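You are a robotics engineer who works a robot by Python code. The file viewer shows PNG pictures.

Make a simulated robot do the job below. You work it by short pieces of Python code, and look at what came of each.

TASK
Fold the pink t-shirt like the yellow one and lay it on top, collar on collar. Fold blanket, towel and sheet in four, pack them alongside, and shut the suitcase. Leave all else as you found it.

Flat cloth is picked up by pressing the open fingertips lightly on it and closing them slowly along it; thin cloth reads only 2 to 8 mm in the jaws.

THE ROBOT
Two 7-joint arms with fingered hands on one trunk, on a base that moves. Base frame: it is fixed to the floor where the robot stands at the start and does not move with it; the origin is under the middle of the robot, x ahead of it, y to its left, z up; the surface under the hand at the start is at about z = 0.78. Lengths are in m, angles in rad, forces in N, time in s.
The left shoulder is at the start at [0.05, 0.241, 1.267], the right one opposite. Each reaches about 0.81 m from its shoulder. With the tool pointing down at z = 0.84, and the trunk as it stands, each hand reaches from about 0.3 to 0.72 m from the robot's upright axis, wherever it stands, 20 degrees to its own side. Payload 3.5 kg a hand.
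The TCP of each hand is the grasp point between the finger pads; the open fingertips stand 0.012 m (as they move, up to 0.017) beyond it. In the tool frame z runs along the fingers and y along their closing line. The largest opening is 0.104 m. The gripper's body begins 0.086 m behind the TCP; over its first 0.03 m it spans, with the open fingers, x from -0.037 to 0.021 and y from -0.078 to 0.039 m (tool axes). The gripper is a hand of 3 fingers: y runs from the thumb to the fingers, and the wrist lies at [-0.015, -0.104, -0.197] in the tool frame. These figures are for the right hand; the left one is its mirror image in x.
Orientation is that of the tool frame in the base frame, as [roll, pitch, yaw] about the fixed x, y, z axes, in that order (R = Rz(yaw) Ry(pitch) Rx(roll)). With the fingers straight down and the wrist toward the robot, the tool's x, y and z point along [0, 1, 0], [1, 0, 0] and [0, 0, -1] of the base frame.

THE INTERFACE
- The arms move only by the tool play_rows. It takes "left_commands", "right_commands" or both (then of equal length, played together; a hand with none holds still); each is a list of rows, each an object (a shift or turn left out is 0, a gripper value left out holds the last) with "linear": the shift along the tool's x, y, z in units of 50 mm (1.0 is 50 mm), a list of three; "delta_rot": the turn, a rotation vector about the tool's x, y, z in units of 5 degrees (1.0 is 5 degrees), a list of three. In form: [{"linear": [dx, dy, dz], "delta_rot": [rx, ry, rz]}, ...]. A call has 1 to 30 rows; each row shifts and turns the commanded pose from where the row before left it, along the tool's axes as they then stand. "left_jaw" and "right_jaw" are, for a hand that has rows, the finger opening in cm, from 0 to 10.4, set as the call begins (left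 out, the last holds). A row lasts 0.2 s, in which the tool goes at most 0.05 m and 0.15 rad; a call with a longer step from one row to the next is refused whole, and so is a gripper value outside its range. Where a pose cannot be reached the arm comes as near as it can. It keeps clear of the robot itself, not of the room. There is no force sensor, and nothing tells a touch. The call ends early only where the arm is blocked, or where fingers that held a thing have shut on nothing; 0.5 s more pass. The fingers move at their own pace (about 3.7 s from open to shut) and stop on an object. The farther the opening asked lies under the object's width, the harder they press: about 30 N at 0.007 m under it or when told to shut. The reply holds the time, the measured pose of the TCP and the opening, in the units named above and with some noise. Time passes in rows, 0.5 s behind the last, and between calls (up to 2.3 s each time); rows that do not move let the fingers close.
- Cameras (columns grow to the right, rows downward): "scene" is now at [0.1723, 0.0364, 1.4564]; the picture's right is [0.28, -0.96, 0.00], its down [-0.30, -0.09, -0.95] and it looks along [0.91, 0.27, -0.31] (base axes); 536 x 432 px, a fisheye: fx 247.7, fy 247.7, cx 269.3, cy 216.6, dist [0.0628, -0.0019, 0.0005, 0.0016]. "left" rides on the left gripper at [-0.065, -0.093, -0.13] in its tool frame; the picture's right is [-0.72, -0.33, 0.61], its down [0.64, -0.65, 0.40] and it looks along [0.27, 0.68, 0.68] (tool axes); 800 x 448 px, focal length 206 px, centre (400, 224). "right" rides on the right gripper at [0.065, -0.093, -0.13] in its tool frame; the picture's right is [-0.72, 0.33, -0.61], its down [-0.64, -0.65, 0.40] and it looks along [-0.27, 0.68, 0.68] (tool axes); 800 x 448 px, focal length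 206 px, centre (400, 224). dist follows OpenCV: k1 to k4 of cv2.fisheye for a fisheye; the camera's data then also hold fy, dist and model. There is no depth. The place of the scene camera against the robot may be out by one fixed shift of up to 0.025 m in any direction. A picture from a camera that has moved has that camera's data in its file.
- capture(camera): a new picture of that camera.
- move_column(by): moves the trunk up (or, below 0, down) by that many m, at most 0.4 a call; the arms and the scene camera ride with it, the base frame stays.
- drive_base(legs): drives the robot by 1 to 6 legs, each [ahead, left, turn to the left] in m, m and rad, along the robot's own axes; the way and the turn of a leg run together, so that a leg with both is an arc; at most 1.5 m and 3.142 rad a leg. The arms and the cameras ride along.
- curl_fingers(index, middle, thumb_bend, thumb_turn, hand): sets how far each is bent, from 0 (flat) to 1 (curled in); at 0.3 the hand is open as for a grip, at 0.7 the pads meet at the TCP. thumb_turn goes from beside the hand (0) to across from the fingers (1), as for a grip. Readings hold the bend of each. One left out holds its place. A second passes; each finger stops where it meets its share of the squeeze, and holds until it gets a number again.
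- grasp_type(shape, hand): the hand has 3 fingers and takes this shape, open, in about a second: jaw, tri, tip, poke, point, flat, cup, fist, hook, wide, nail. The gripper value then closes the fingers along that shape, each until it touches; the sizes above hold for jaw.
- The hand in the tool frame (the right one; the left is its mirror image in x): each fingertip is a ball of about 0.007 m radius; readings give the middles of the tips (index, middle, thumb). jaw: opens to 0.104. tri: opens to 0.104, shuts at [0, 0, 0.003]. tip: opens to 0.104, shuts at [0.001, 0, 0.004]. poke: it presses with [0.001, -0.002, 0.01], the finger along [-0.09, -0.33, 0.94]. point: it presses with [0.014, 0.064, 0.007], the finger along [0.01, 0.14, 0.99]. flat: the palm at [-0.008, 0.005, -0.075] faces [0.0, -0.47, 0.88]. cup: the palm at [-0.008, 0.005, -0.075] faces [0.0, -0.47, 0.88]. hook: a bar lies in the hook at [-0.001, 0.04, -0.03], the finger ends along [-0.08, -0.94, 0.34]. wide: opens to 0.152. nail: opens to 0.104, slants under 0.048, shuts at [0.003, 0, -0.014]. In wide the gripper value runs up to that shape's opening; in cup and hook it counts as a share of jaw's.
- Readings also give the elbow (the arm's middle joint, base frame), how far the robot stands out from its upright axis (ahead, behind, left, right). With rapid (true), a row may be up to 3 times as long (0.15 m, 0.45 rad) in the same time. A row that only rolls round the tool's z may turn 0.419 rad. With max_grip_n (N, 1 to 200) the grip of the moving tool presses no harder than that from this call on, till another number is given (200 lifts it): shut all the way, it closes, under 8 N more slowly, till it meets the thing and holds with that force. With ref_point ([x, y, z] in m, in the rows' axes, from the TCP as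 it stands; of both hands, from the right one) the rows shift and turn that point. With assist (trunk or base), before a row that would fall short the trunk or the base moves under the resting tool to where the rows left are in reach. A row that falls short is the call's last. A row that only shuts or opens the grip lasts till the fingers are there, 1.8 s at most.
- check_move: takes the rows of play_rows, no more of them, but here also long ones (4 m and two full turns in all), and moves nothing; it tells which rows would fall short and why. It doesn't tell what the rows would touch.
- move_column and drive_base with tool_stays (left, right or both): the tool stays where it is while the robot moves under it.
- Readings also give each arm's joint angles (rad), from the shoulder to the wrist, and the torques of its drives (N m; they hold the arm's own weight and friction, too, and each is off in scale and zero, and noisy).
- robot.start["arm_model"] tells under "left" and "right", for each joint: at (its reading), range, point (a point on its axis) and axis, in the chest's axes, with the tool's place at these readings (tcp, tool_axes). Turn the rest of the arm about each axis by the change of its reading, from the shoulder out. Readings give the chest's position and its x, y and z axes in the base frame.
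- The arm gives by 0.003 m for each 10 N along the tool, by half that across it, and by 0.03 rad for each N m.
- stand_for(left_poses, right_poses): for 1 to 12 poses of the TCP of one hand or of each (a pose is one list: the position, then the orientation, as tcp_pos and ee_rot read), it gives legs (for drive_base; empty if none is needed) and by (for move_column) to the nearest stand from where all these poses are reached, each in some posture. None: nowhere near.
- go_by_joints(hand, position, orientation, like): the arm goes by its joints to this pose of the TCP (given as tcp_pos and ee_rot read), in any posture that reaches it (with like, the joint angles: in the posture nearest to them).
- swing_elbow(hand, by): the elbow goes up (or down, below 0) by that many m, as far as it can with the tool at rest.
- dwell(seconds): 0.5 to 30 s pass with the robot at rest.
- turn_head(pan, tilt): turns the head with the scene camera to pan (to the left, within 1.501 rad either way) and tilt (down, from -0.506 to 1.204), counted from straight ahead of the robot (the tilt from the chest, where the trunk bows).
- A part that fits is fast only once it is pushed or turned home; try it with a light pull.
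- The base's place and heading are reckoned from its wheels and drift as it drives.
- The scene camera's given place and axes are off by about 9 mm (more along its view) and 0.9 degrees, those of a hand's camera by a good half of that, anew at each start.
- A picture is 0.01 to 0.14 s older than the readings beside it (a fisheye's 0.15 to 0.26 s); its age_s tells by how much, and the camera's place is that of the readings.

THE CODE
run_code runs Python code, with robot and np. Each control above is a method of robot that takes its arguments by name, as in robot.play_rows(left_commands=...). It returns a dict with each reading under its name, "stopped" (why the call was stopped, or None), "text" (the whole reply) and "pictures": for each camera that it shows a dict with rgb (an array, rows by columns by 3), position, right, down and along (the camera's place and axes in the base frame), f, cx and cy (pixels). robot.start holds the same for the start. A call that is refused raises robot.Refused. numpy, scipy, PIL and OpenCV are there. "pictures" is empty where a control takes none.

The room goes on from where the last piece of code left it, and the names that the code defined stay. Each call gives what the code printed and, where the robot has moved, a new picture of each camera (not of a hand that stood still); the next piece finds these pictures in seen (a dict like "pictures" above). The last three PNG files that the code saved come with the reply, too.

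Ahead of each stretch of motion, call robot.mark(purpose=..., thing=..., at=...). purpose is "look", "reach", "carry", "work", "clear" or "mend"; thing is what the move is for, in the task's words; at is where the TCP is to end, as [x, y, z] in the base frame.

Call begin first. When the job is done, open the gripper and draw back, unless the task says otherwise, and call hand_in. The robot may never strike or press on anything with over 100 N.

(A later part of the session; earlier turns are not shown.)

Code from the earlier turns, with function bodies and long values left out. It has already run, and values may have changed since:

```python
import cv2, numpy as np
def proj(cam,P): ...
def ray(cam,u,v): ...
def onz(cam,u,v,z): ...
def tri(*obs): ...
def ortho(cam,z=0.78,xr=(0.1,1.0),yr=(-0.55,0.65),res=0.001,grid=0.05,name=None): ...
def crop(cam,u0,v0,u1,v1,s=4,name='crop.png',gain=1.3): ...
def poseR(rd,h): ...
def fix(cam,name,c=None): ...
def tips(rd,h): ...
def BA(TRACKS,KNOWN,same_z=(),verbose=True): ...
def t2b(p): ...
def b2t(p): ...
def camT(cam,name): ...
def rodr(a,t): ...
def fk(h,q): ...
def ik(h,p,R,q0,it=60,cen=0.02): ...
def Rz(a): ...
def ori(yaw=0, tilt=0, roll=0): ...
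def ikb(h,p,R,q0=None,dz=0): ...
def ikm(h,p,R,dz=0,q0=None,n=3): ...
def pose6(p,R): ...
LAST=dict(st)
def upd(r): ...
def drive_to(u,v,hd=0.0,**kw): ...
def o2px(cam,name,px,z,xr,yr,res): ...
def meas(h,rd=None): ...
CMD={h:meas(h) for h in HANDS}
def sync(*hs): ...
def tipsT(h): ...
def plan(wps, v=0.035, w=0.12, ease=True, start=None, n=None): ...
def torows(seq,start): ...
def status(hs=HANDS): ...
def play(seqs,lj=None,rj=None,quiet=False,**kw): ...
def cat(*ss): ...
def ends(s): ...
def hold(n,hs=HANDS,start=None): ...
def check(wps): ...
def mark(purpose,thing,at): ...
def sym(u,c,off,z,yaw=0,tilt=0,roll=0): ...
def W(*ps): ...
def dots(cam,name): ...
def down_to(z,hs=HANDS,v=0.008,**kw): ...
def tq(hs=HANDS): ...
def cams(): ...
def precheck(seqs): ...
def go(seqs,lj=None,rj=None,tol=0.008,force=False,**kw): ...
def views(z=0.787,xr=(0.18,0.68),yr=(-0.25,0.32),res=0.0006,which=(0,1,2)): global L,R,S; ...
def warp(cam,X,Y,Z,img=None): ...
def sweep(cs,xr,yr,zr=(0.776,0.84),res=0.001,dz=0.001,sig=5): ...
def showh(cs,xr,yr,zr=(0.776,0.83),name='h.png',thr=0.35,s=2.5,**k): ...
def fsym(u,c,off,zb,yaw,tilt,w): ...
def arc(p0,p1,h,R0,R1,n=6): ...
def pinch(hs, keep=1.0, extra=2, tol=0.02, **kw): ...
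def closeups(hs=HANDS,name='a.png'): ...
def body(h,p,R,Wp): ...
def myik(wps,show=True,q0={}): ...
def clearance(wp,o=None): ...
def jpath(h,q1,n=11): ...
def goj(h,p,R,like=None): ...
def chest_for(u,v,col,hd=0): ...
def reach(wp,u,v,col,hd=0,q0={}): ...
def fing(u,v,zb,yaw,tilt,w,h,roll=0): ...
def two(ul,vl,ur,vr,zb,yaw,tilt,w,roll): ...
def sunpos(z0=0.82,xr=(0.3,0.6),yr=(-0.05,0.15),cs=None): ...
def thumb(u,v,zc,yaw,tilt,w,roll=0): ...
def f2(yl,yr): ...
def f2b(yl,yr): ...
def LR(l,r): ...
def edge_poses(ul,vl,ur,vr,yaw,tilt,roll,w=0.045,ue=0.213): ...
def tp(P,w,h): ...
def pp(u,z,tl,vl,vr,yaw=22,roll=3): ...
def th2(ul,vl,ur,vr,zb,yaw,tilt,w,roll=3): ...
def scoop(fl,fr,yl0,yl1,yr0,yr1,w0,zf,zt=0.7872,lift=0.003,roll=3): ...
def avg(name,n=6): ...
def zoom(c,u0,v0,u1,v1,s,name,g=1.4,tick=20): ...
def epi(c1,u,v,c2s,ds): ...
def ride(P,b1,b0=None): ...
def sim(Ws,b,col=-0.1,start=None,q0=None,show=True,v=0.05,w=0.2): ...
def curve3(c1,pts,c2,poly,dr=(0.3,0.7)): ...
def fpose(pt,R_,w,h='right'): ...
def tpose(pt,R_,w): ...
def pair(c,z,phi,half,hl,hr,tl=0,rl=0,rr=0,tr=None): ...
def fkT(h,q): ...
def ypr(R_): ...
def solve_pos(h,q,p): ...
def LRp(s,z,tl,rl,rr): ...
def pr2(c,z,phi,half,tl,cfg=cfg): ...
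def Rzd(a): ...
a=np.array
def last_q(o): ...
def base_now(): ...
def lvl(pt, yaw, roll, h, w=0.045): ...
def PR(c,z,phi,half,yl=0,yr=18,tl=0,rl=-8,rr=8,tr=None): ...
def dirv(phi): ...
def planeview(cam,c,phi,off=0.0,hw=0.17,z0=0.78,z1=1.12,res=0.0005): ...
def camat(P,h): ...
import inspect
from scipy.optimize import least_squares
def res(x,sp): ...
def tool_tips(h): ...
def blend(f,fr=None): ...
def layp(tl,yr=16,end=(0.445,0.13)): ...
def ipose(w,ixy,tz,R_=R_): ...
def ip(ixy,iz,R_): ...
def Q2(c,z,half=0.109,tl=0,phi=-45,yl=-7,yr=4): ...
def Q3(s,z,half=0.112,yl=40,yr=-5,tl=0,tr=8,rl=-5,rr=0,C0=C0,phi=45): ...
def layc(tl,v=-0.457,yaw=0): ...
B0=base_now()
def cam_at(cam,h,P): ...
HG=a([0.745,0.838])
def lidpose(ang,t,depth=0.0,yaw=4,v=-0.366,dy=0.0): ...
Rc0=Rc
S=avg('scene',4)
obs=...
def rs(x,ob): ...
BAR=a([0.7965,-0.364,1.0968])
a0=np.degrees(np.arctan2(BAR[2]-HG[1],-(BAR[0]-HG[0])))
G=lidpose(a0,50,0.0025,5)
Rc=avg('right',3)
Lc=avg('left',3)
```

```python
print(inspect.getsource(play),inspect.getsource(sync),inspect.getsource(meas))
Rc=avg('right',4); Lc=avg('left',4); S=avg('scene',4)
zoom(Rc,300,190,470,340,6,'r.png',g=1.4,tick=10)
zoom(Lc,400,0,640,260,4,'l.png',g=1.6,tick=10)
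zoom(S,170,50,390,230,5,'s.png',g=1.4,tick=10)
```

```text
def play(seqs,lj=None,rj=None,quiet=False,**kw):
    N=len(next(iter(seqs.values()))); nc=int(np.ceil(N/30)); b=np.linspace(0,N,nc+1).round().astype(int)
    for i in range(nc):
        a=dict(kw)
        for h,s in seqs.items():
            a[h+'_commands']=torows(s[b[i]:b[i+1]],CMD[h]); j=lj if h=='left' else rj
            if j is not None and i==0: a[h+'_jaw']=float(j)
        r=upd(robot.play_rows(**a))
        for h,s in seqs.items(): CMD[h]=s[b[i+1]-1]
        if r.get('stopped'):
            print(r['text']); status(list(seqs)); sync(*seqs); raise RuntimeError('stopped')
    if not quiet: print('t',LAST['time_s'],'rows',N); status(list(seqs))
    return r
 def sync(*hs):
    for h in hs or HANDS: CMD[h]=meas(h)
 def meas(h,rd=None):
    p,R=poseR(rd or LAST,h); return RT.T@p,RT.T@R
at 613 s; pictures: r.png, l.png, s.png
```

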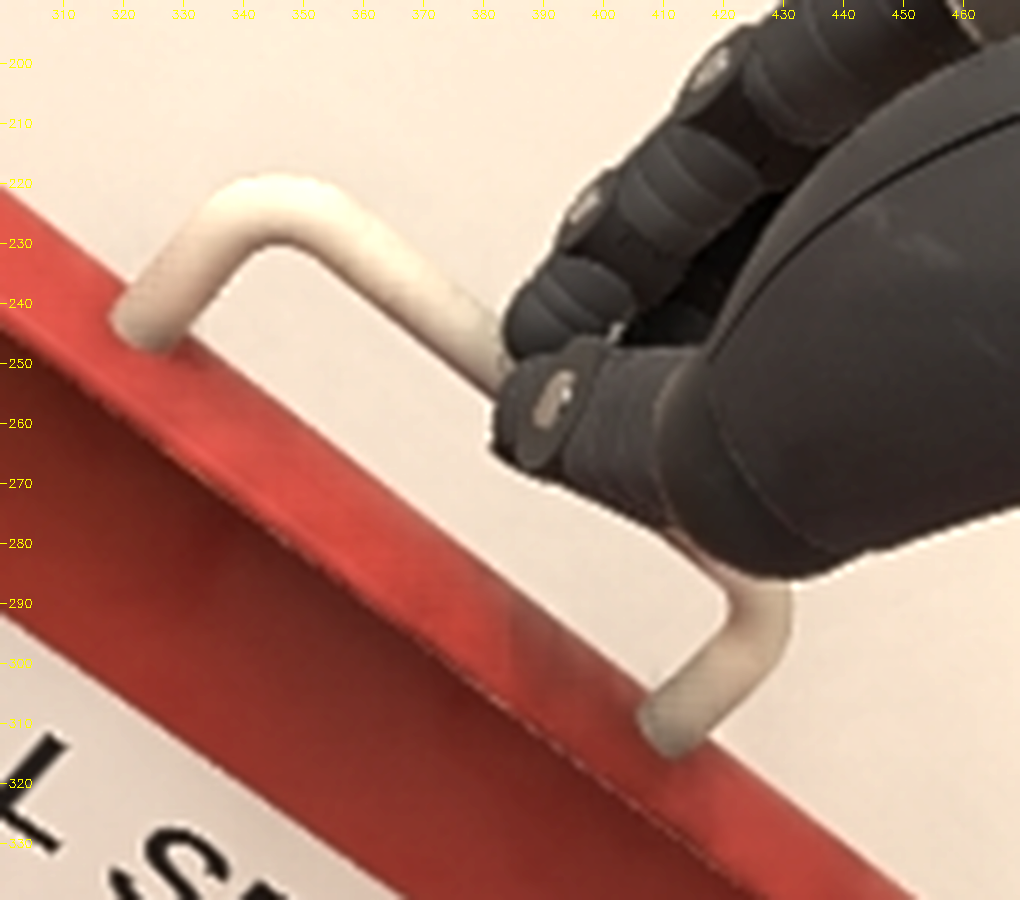

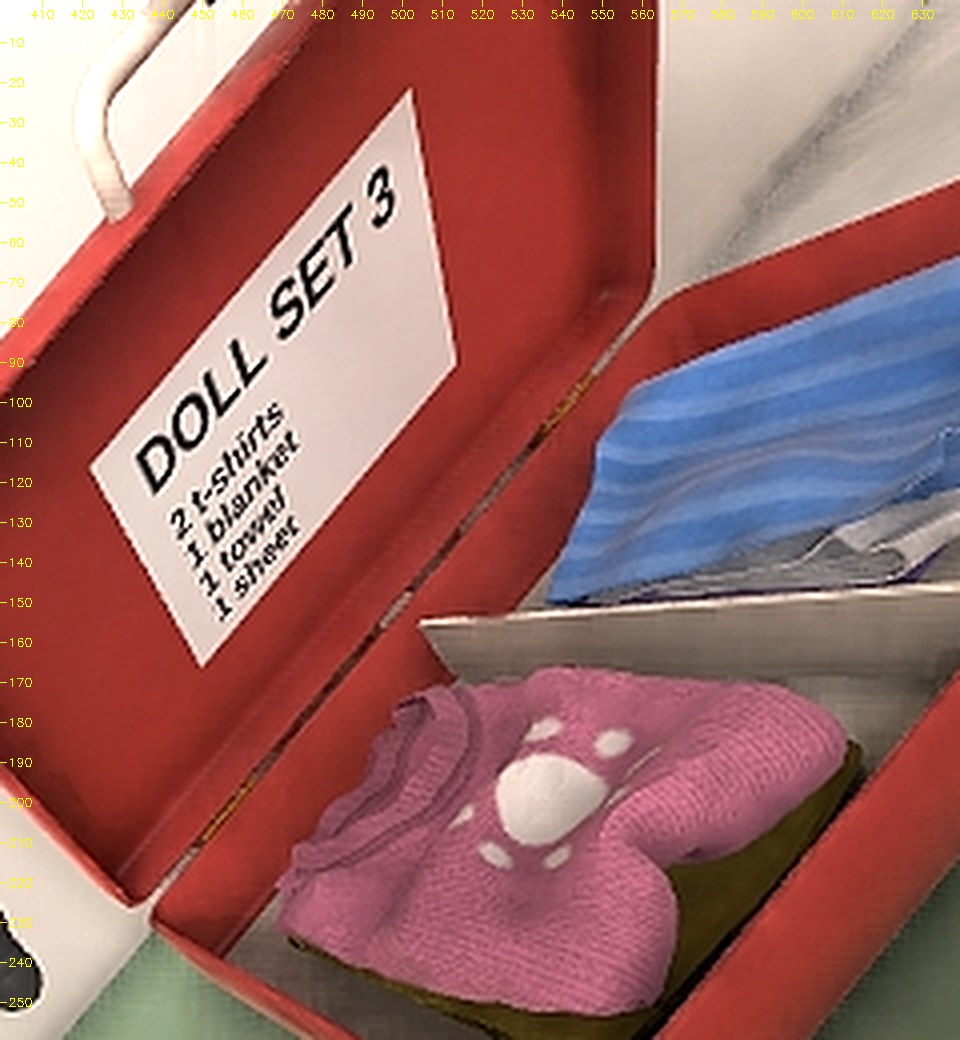

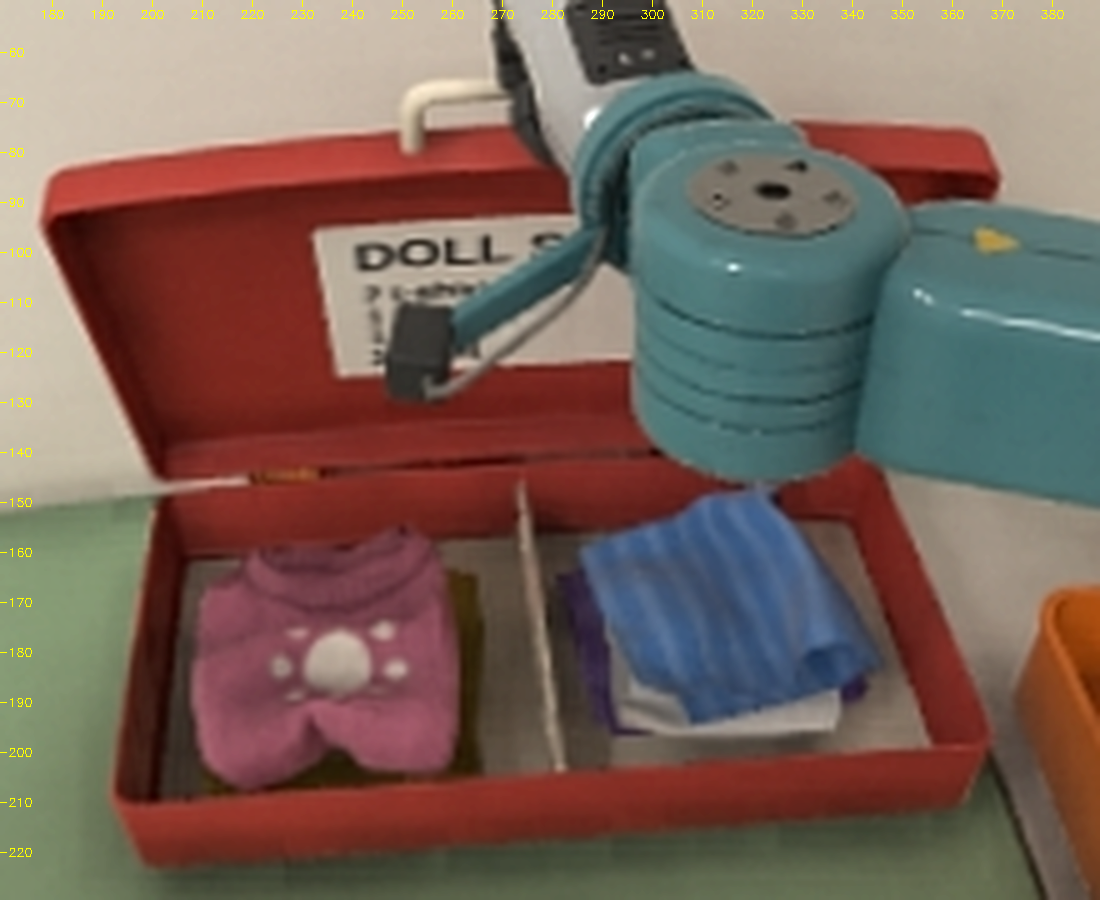

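```python
CMD['right']=lidpose(70,54,0.007,5)
obs=[(Rc,358,231.5),(Rc,378,248.5),(Lc,428,15),(Lc,438,4),(S,260,68),(S,267,67.5)]
r=least_squares(rs,[0.66,1.09],args=(obs,)); print('bar',r.x.round(4),np.round(r.fun,4), 'r',np.hypot(*(r.x-HG)).round(4))
p,R=meas('right'); print('in tool',((a([r.x[0],p[1],r.x[1]])-p)@R).round(4))
TL=tri((S,232.3,95.5),(Lc,422,116.5),(Rc,243.5,252.5)); BL=tri((S,237,124.5),(Lc,450,166),(Rc,182,334)); print(TL,BL)
TL0=a([0.796,1.008]); BL0=a([0.780,0.8885])
x1=a([TL[0][[0,2]],BL[0][[0,2]],r.x]); x0=a([TL0,BL0,[0.7975,1.0975]])
def rr_(x):
    c=x[:2]; an=x[2]; M_=a([[np.cos(an),-np.sin(an)],[np.sin(an),np.cos(an)]]); return ((x0-c)@M_.T+c-x1).ravel()
q=least_squares(rr_,[0.745,0.838,0.5]); print(q.x[:2].round(4),np.degrees(q.x[2]).round(1),q.fun.round(4))
```

```text
bar [0.671 1.09 ] [ 0.002  0.002 -0.002 -0.001 -0.    -0.001] r 0.2627
in tool [-0.002  0.008  0.015]
(array([ 0.712, -0.264,  1.01 ]), [0.0012, 0.0003, 0.0011]) (array([ 0.752, -0.264,  0.899]), [0.0019, 0.0008, 0.0012])
[0.748 0.837] 27.5 [-0.001  0.001  0.001 -0.002 -0.     0.001]
at 613 s; pictures: none, as the robot has not moved
```

```python
HG=a([0.747,0.8375]); rb=0.264
ang=np.degrees(np.arctan2(1.089-HG[1],HG[0]-0.670)); print(ang)
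mark('mend','suitcase lid',lidpose(ang,54,0.009,5)[0])
A1=lidpose(ang-1.0,54,-0.007,5); A2=lidpose(ang,54,0.010,5)
s1=plan({'right':[A1]},n=4,ease=False); s2=plan({'right':[A2]},start=ends(s1),n=4,ease=False)
go(cat(s1,s2),rj=2.1,tol=0.012)
print(LAST['right_fingertips'],LAST['right_grip_width'])
Rc=avg('right',3); Lc=avg('left',3); S=avg('scene',3)
zoom(Rc,300,190,470,340,6,'r.png',g=1.4,tick=10)
print('label',tri((S,232.3,95.5),(Lc,422,116.5)))
zoom(Lc,400,0,640,260,3,'l.png',g=1.6,tick=10)
```

```text
72.9773489375959
t 614.7 rows 8
  right p [ 0.674 -0.364  1.087] err mm [-0.9  1.1  0.5] rot err deg [0.2 0.  0.1] w 0.0191 tips z [1.099 1.098 1.071] bend [0.62, 0.62, 0.63, 1.0]
[[0.0066, 0.0185, 0.0041], [-0.0111, 0.0165, 0.0036], [-0.0001, -0.0178, 0.0026]] 0.0191
label (array([ 0.713, -0.264,  1.009]), [0.0003, 0.0003])
at 615 s; pictures: scene, right, r.png, l.png
```

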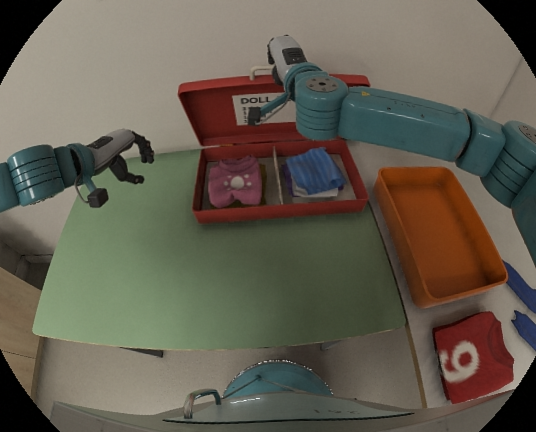

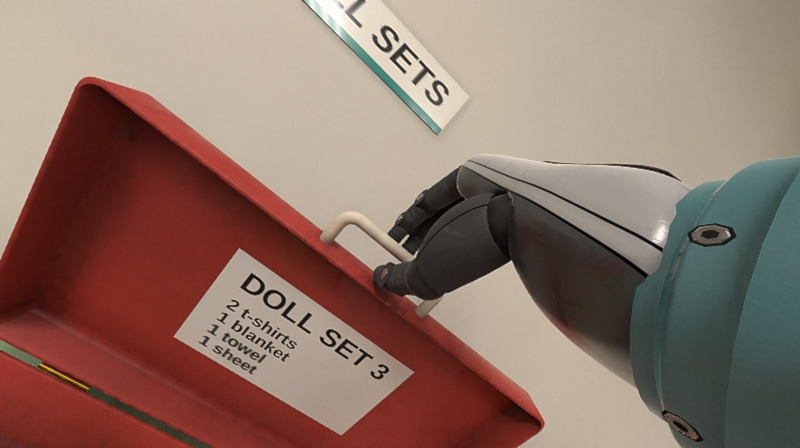

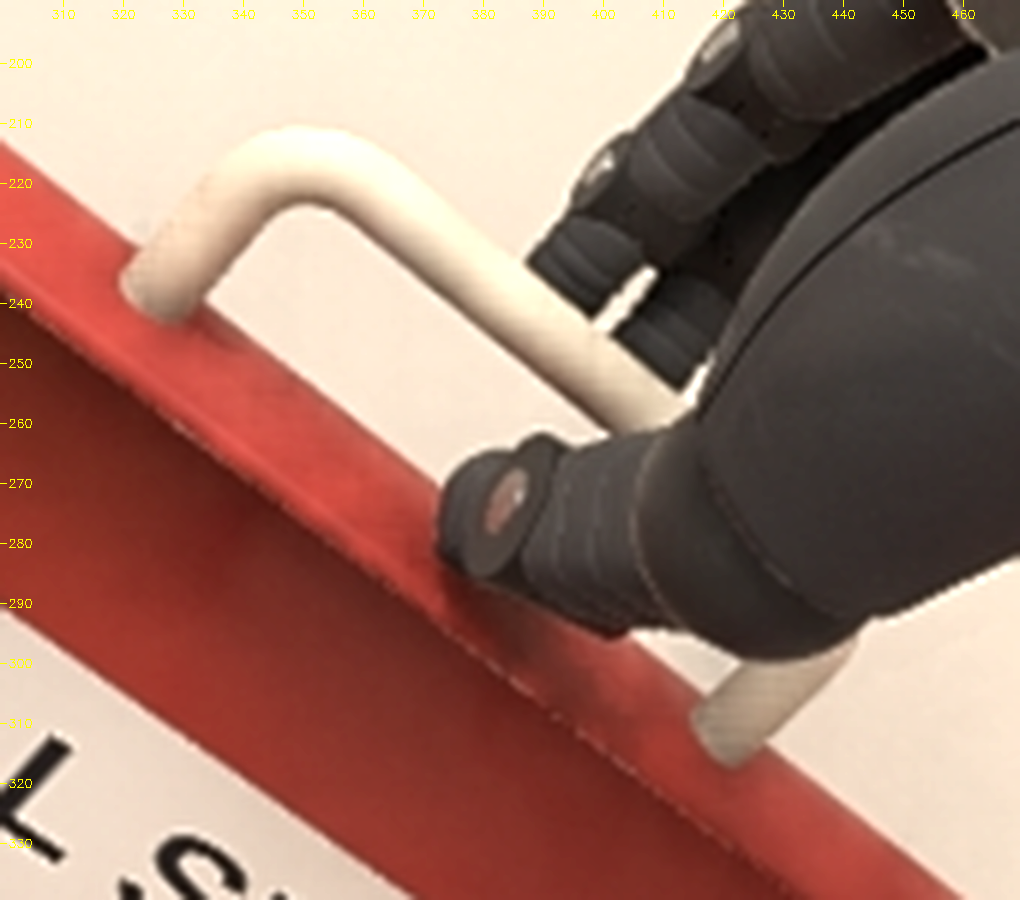

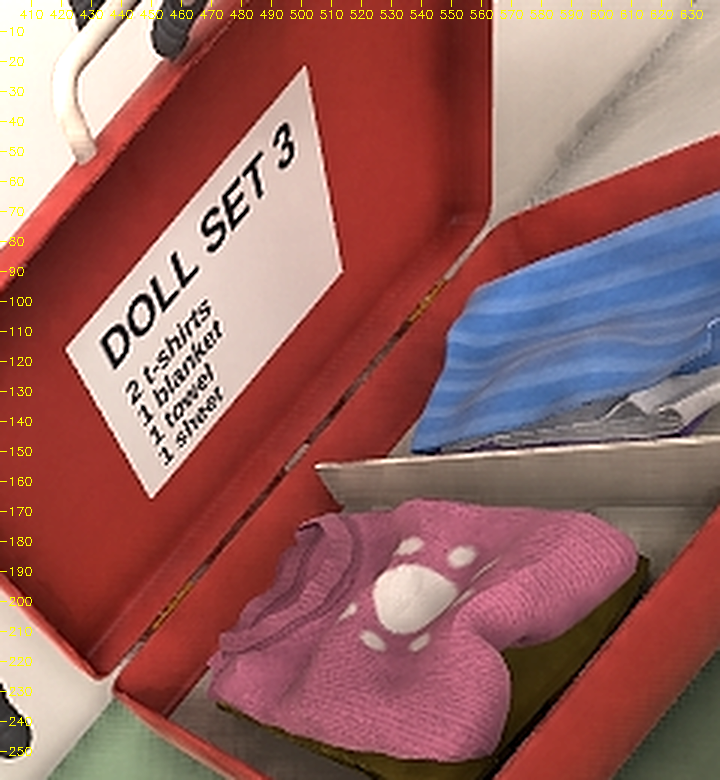

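```python
mark('work','suitcase lid',lidpose(2,46,0.01,5)[0])
s0=hold(2,('right',))
Wr=[lidpose(x,t,0.010,5) for x,t in ((64,56),(54,57),(44,57),(34,56),(24,54))]
sim([LR(CMD['left'],x) for x in Wr+[lidpose(12,51,0.01,5),lidpose(2,48,0.01,5)]],B0,start=CMD)
go(cat(s0,plan({'right':Wr},v=0.022)),rj=0.5,tol=0.012)
print(LAST['right_fingertips'],LAST['right_grip_width'])
Rc=avg('right',3); Lc=avg('left',3); S=avg('scene',3)
zoom(Rc,280,170,480,350,5,'r.png',g=1.4,tick=10)
zoom(Lc,420,0,800,320,3,'l.png',g=1.6,tick=20)
```

```text
l 29 29 29 29 29 29 29
   r 74 60 51 48 47 47 51
   c 18 17 18 19 21 23 25
t 618.7 rows 15
  right p [ 0.51  -0.365  0.942] err mm [-0.3  0.8  0.6] rot err deg [ 0.1 -0.1  0.1] w 0.0032 tips z [0.947 0.947 0.93 ] bend [0.68, 0.69, 0.69, 1.0]
[[0.0064, 0.0083, 0.0036], [-0.0113, 0.0094, 0.0037], [0.0001, -0.0115, 0.004]] 0.0032
at 619 s; pictures: scene, right, r.png, l.png
```

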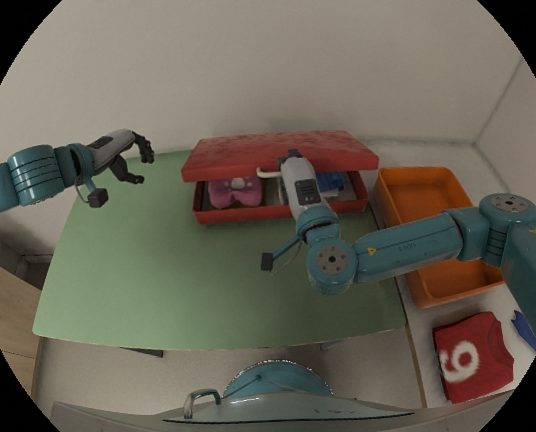

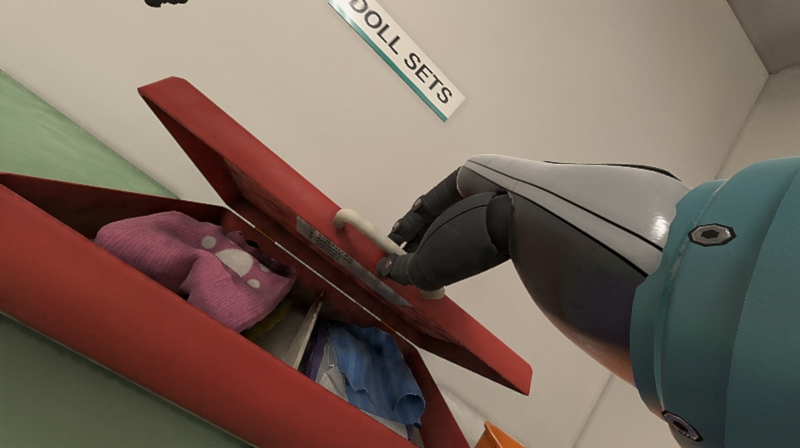

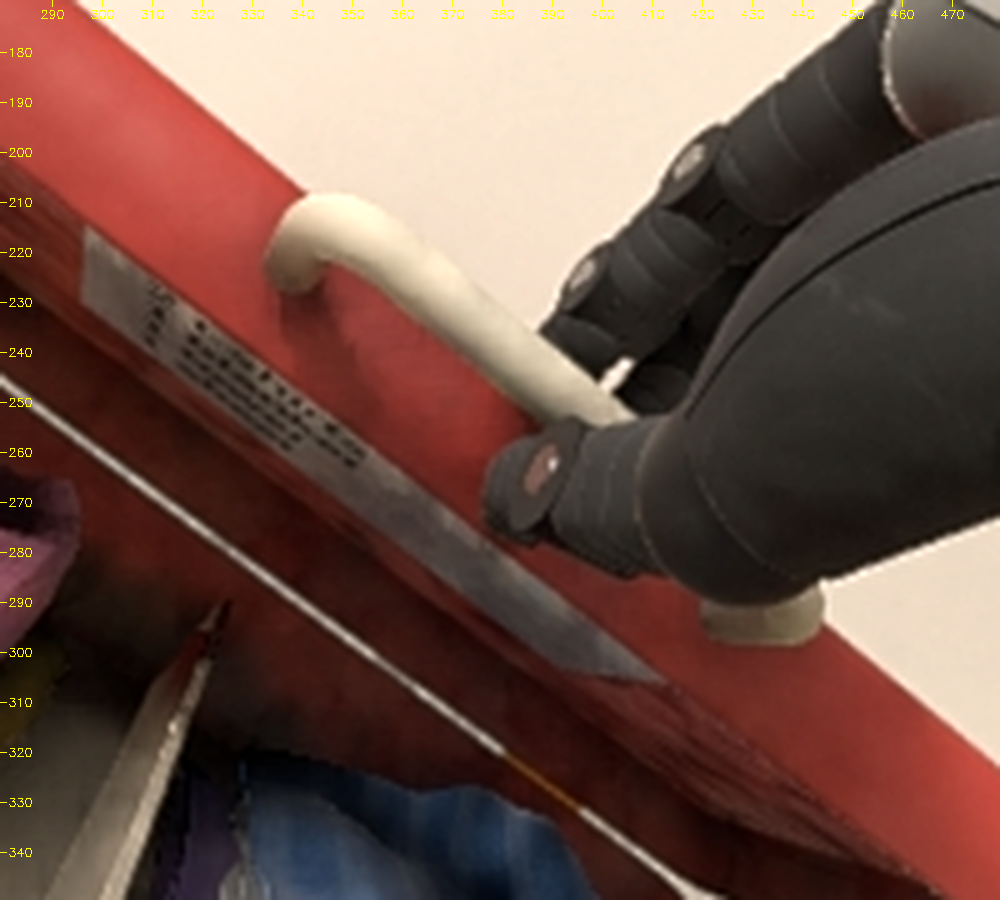

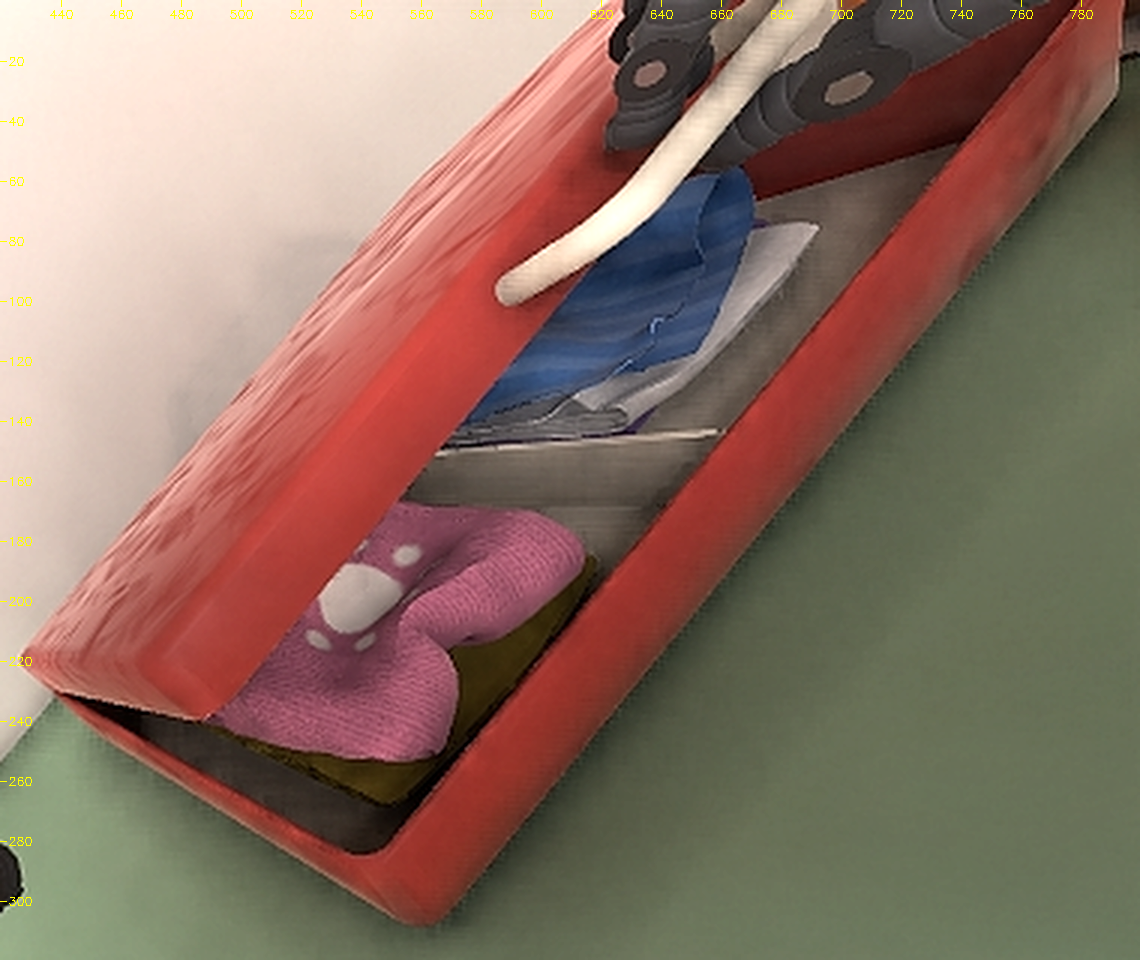

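```python
Wr=[lidpose(x,t,0.009,5) for x,t in ((15,52),(7,50),(1.2,49))]
go(plan({'right':Wr},v=0.013),tol=0.012)
print(LAST['right_fingertips'],LAST['right_grip_width'],LAST['right_joint torques'])
Rc=avg('right',3); Lc=avg('left',3); S=avg('scene',3)
zoom(Rc,60,100,560,400,2.2,'r.png',g=1.5,tick=20)
zoom(Lc,420,0,800,320,3,'l.png',g=1.6,tick=20)
zoom(S,170,120,390,250,5,'s.png',g=1.4,tick=10)
```

```text
t 621.3 rows 11
  right p [ 0.486 -0.365  0.841] err mm [-0.3  0.8  0.9] rot err deg [-0.  -0.3  0.2] w 0.004 tips z [0.845 0.845 0.832] bend [0.67, 0.68, 0.68, 1.0]
[[0.0064, 0.0083, 0.0036], [-0.0113, 0.0094, 0.0037], [0.0007, -0.0093, 0.0028]] 0.004 [8.87, -0.93, 3.63, 3.24, -0.93, -0.11, 0.21]
at 621 s; pictures: scene, right, r.png, l.png, s.png
```

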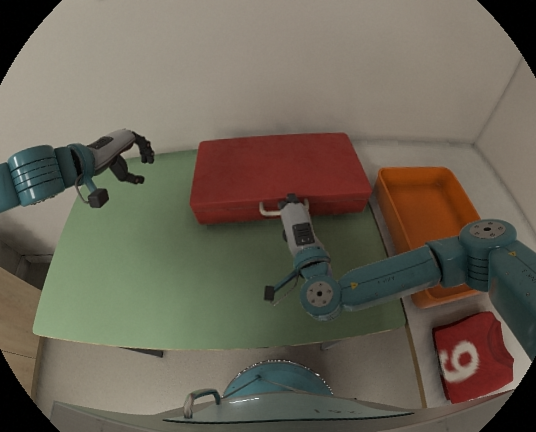

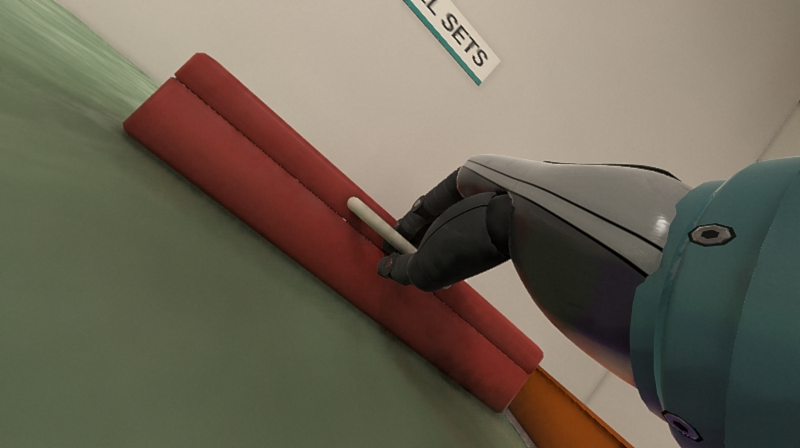

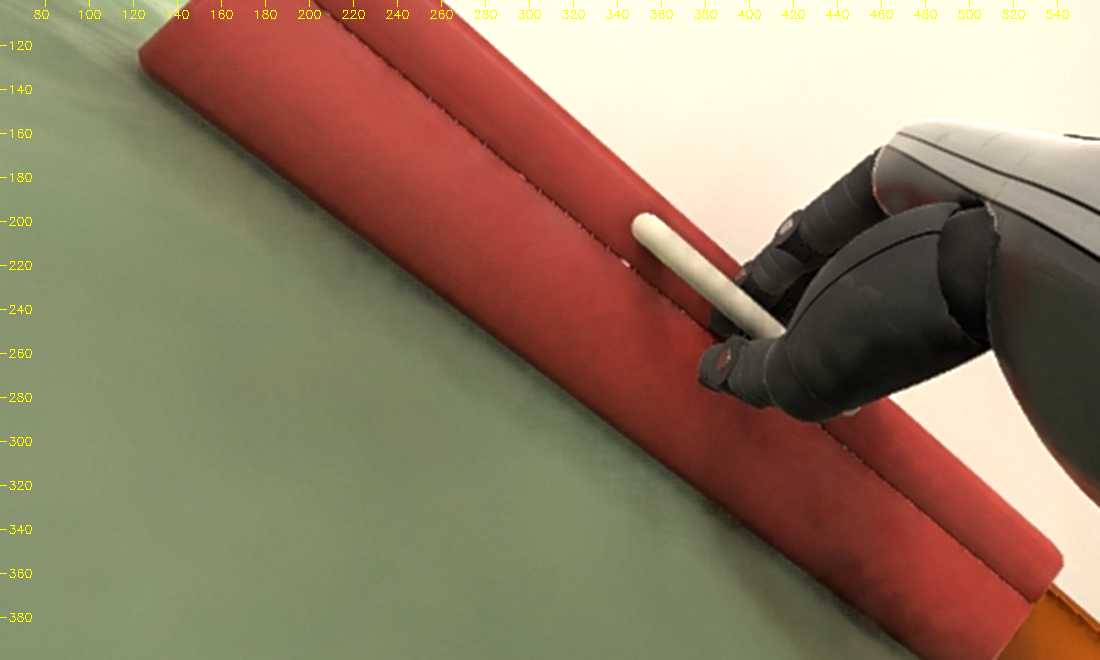

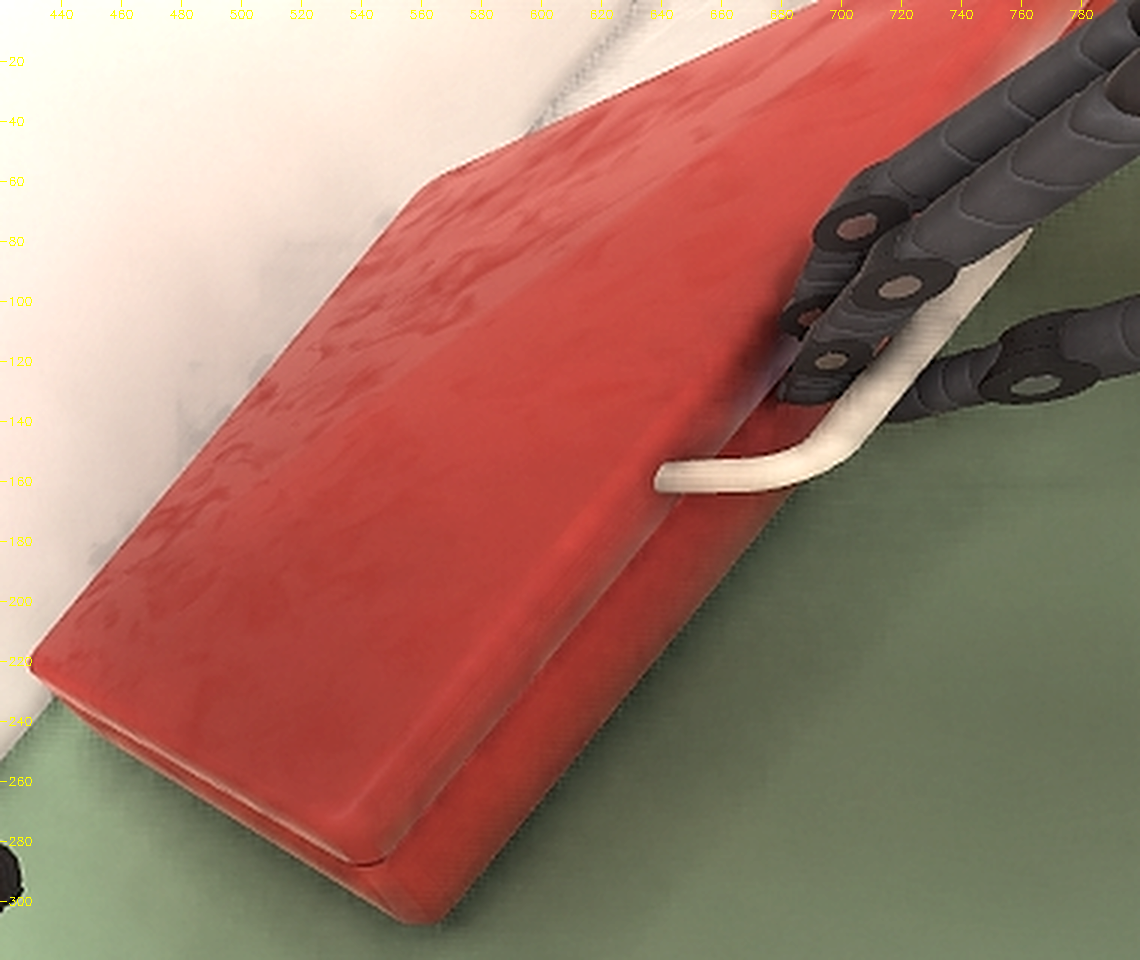

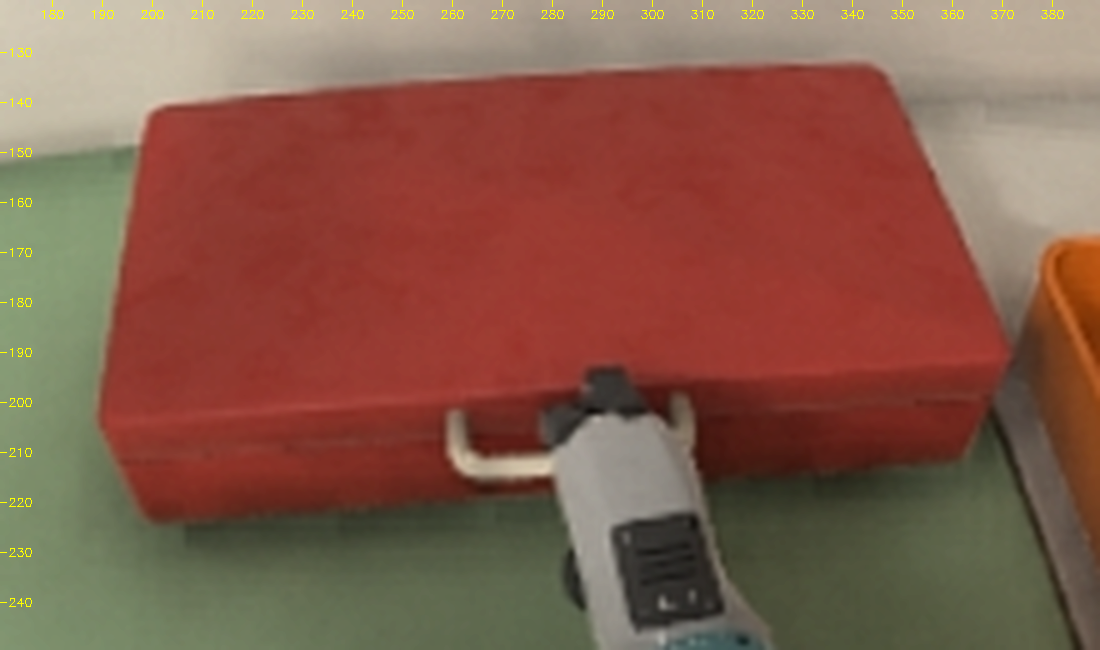

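```python
Rc=avg('right',8)
zoom(Rc,150,45,260,135,9,'r.png',g=1.7,tick=10)
zoom(Rc,300,170,400,260,10,'r2.png',g=1.7,tick=10)
print(Rc['position'].round(3))
def onu(c,x,y,u):
    d=ray(c,x,y); return c['position']+d*((u-c['position'][0])/d[0])
for q in ((175,76),(260,148),(344,219),(300,184)): print(q,onu(Rc,*q,0.512).round(4))
print('bar',tri((Rc,352,202),(Lc,697,147),(S,262.5,212)))
```

```text
[ 0.325 -0.321  0.85 ]
(175, 76) [ 0.512 -0.155  0.835]
(260, 148) [ 0.512 -0.229  0.835]
(344, 219) [ 0.512 -0.315  0.834]
(300, 184) [ 0.512 -0.269  0.833]
bar (array([ 0.478, -0.315,  0.854]), [0.005, 0.0047, 0.0025])
at 621 s; pictures: r.png, r2.png
```

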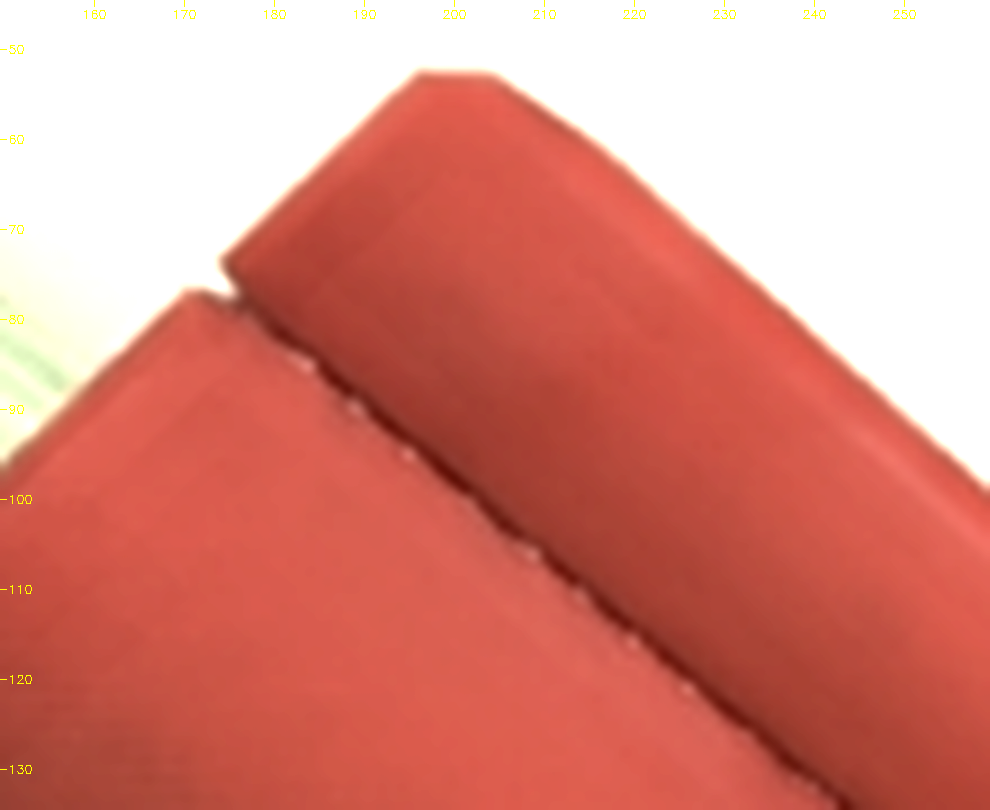

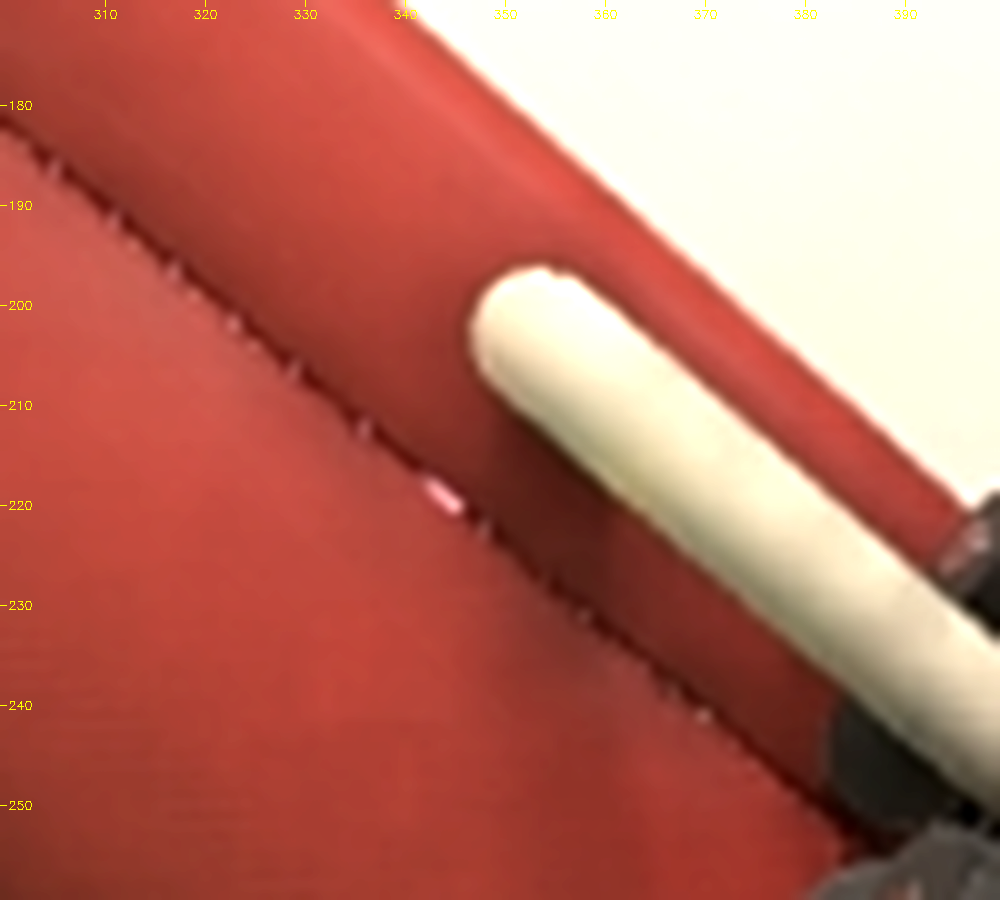

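```python
p,R=CMD['right']
p1=p-R[:,1]*0.0125
endR=(a([0.43,-0.42,0.98]),ori(5,30,0)); endL=(a([0.485,-0.06,0.99]),CMD['left'][1])
mark('clear','suitcase lid',endR[0])
sim([LR(CMD['left'],(p1,R)),LR(CMD['left'],(p1+a([-0.005,0,0.028]),R)),LR(endL,endR)],B0,start=CMD)
s1=plan({'right':[(p1,R)]},n=6,ease=False)
s2=plan({'right':[(p1+a([-0.005,0,0.028]),R)]},start=ends(s1),n=3,ease=False)
go(cat(s1,s2),rj=3.6,max_grip_n=15)
Rc=avg('right',2); zoom(Rc,60,100,560,420,2,'r0.png',g=1.5,tick=20)
go(plan(W(LR((CMD['left'][0]*0.6+endL[0]*0.4,endL[1]),(p1+a([-0.03,-0.012,0.075]),ori(5,43,0))),LR(endL,endR)),v=0.022),lj=7.0,rj=7.0)
Rc=avg('right',4); Lc=avg('left',4); S=avg('scene',6)
zoom(S,170,120,390,250,5,'s.png',g=1.4,tick=10)
zoom(Lc,400,0,800,320,3,'l.png',g=1.6,tick=20)
```

```text
l 29 27 21 14
   r 44 33 16  2
   c 24 23 23 25
t 623.6 rows 9
  right p [ 0.473 -0.366  0.859] err mm [-0.3  0.5  1.1] rot err deg [-0.  -0.3  0.2] w 0.036 tips z [0.876 0.876 0.838] bend [0.56, 0.56, 0.56, 1.0]
t 626.0 rows 9
  left p [ 0.485 -0.06   0.99 ] err mm [ 0.1 -0.5 -0.1] rot err deg [-0.  -0.  -0.1] w 0.0713 tips z [1.    1.    0.973] bend [0.43, 0.43, 0.43, 0.99]
  right p [ 0.429 -0.42   0.981] err mm [-1.1  0.2  0.9] rot err deg [-0.1 -0.1  0.1] w 0.0691 tips z [0.999 0.999 0.956] bend [0.43, 0.43, 0.43, 0.99]
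at 626 s; pictures: scene, right, left, r0.png, s.png, l.png
```

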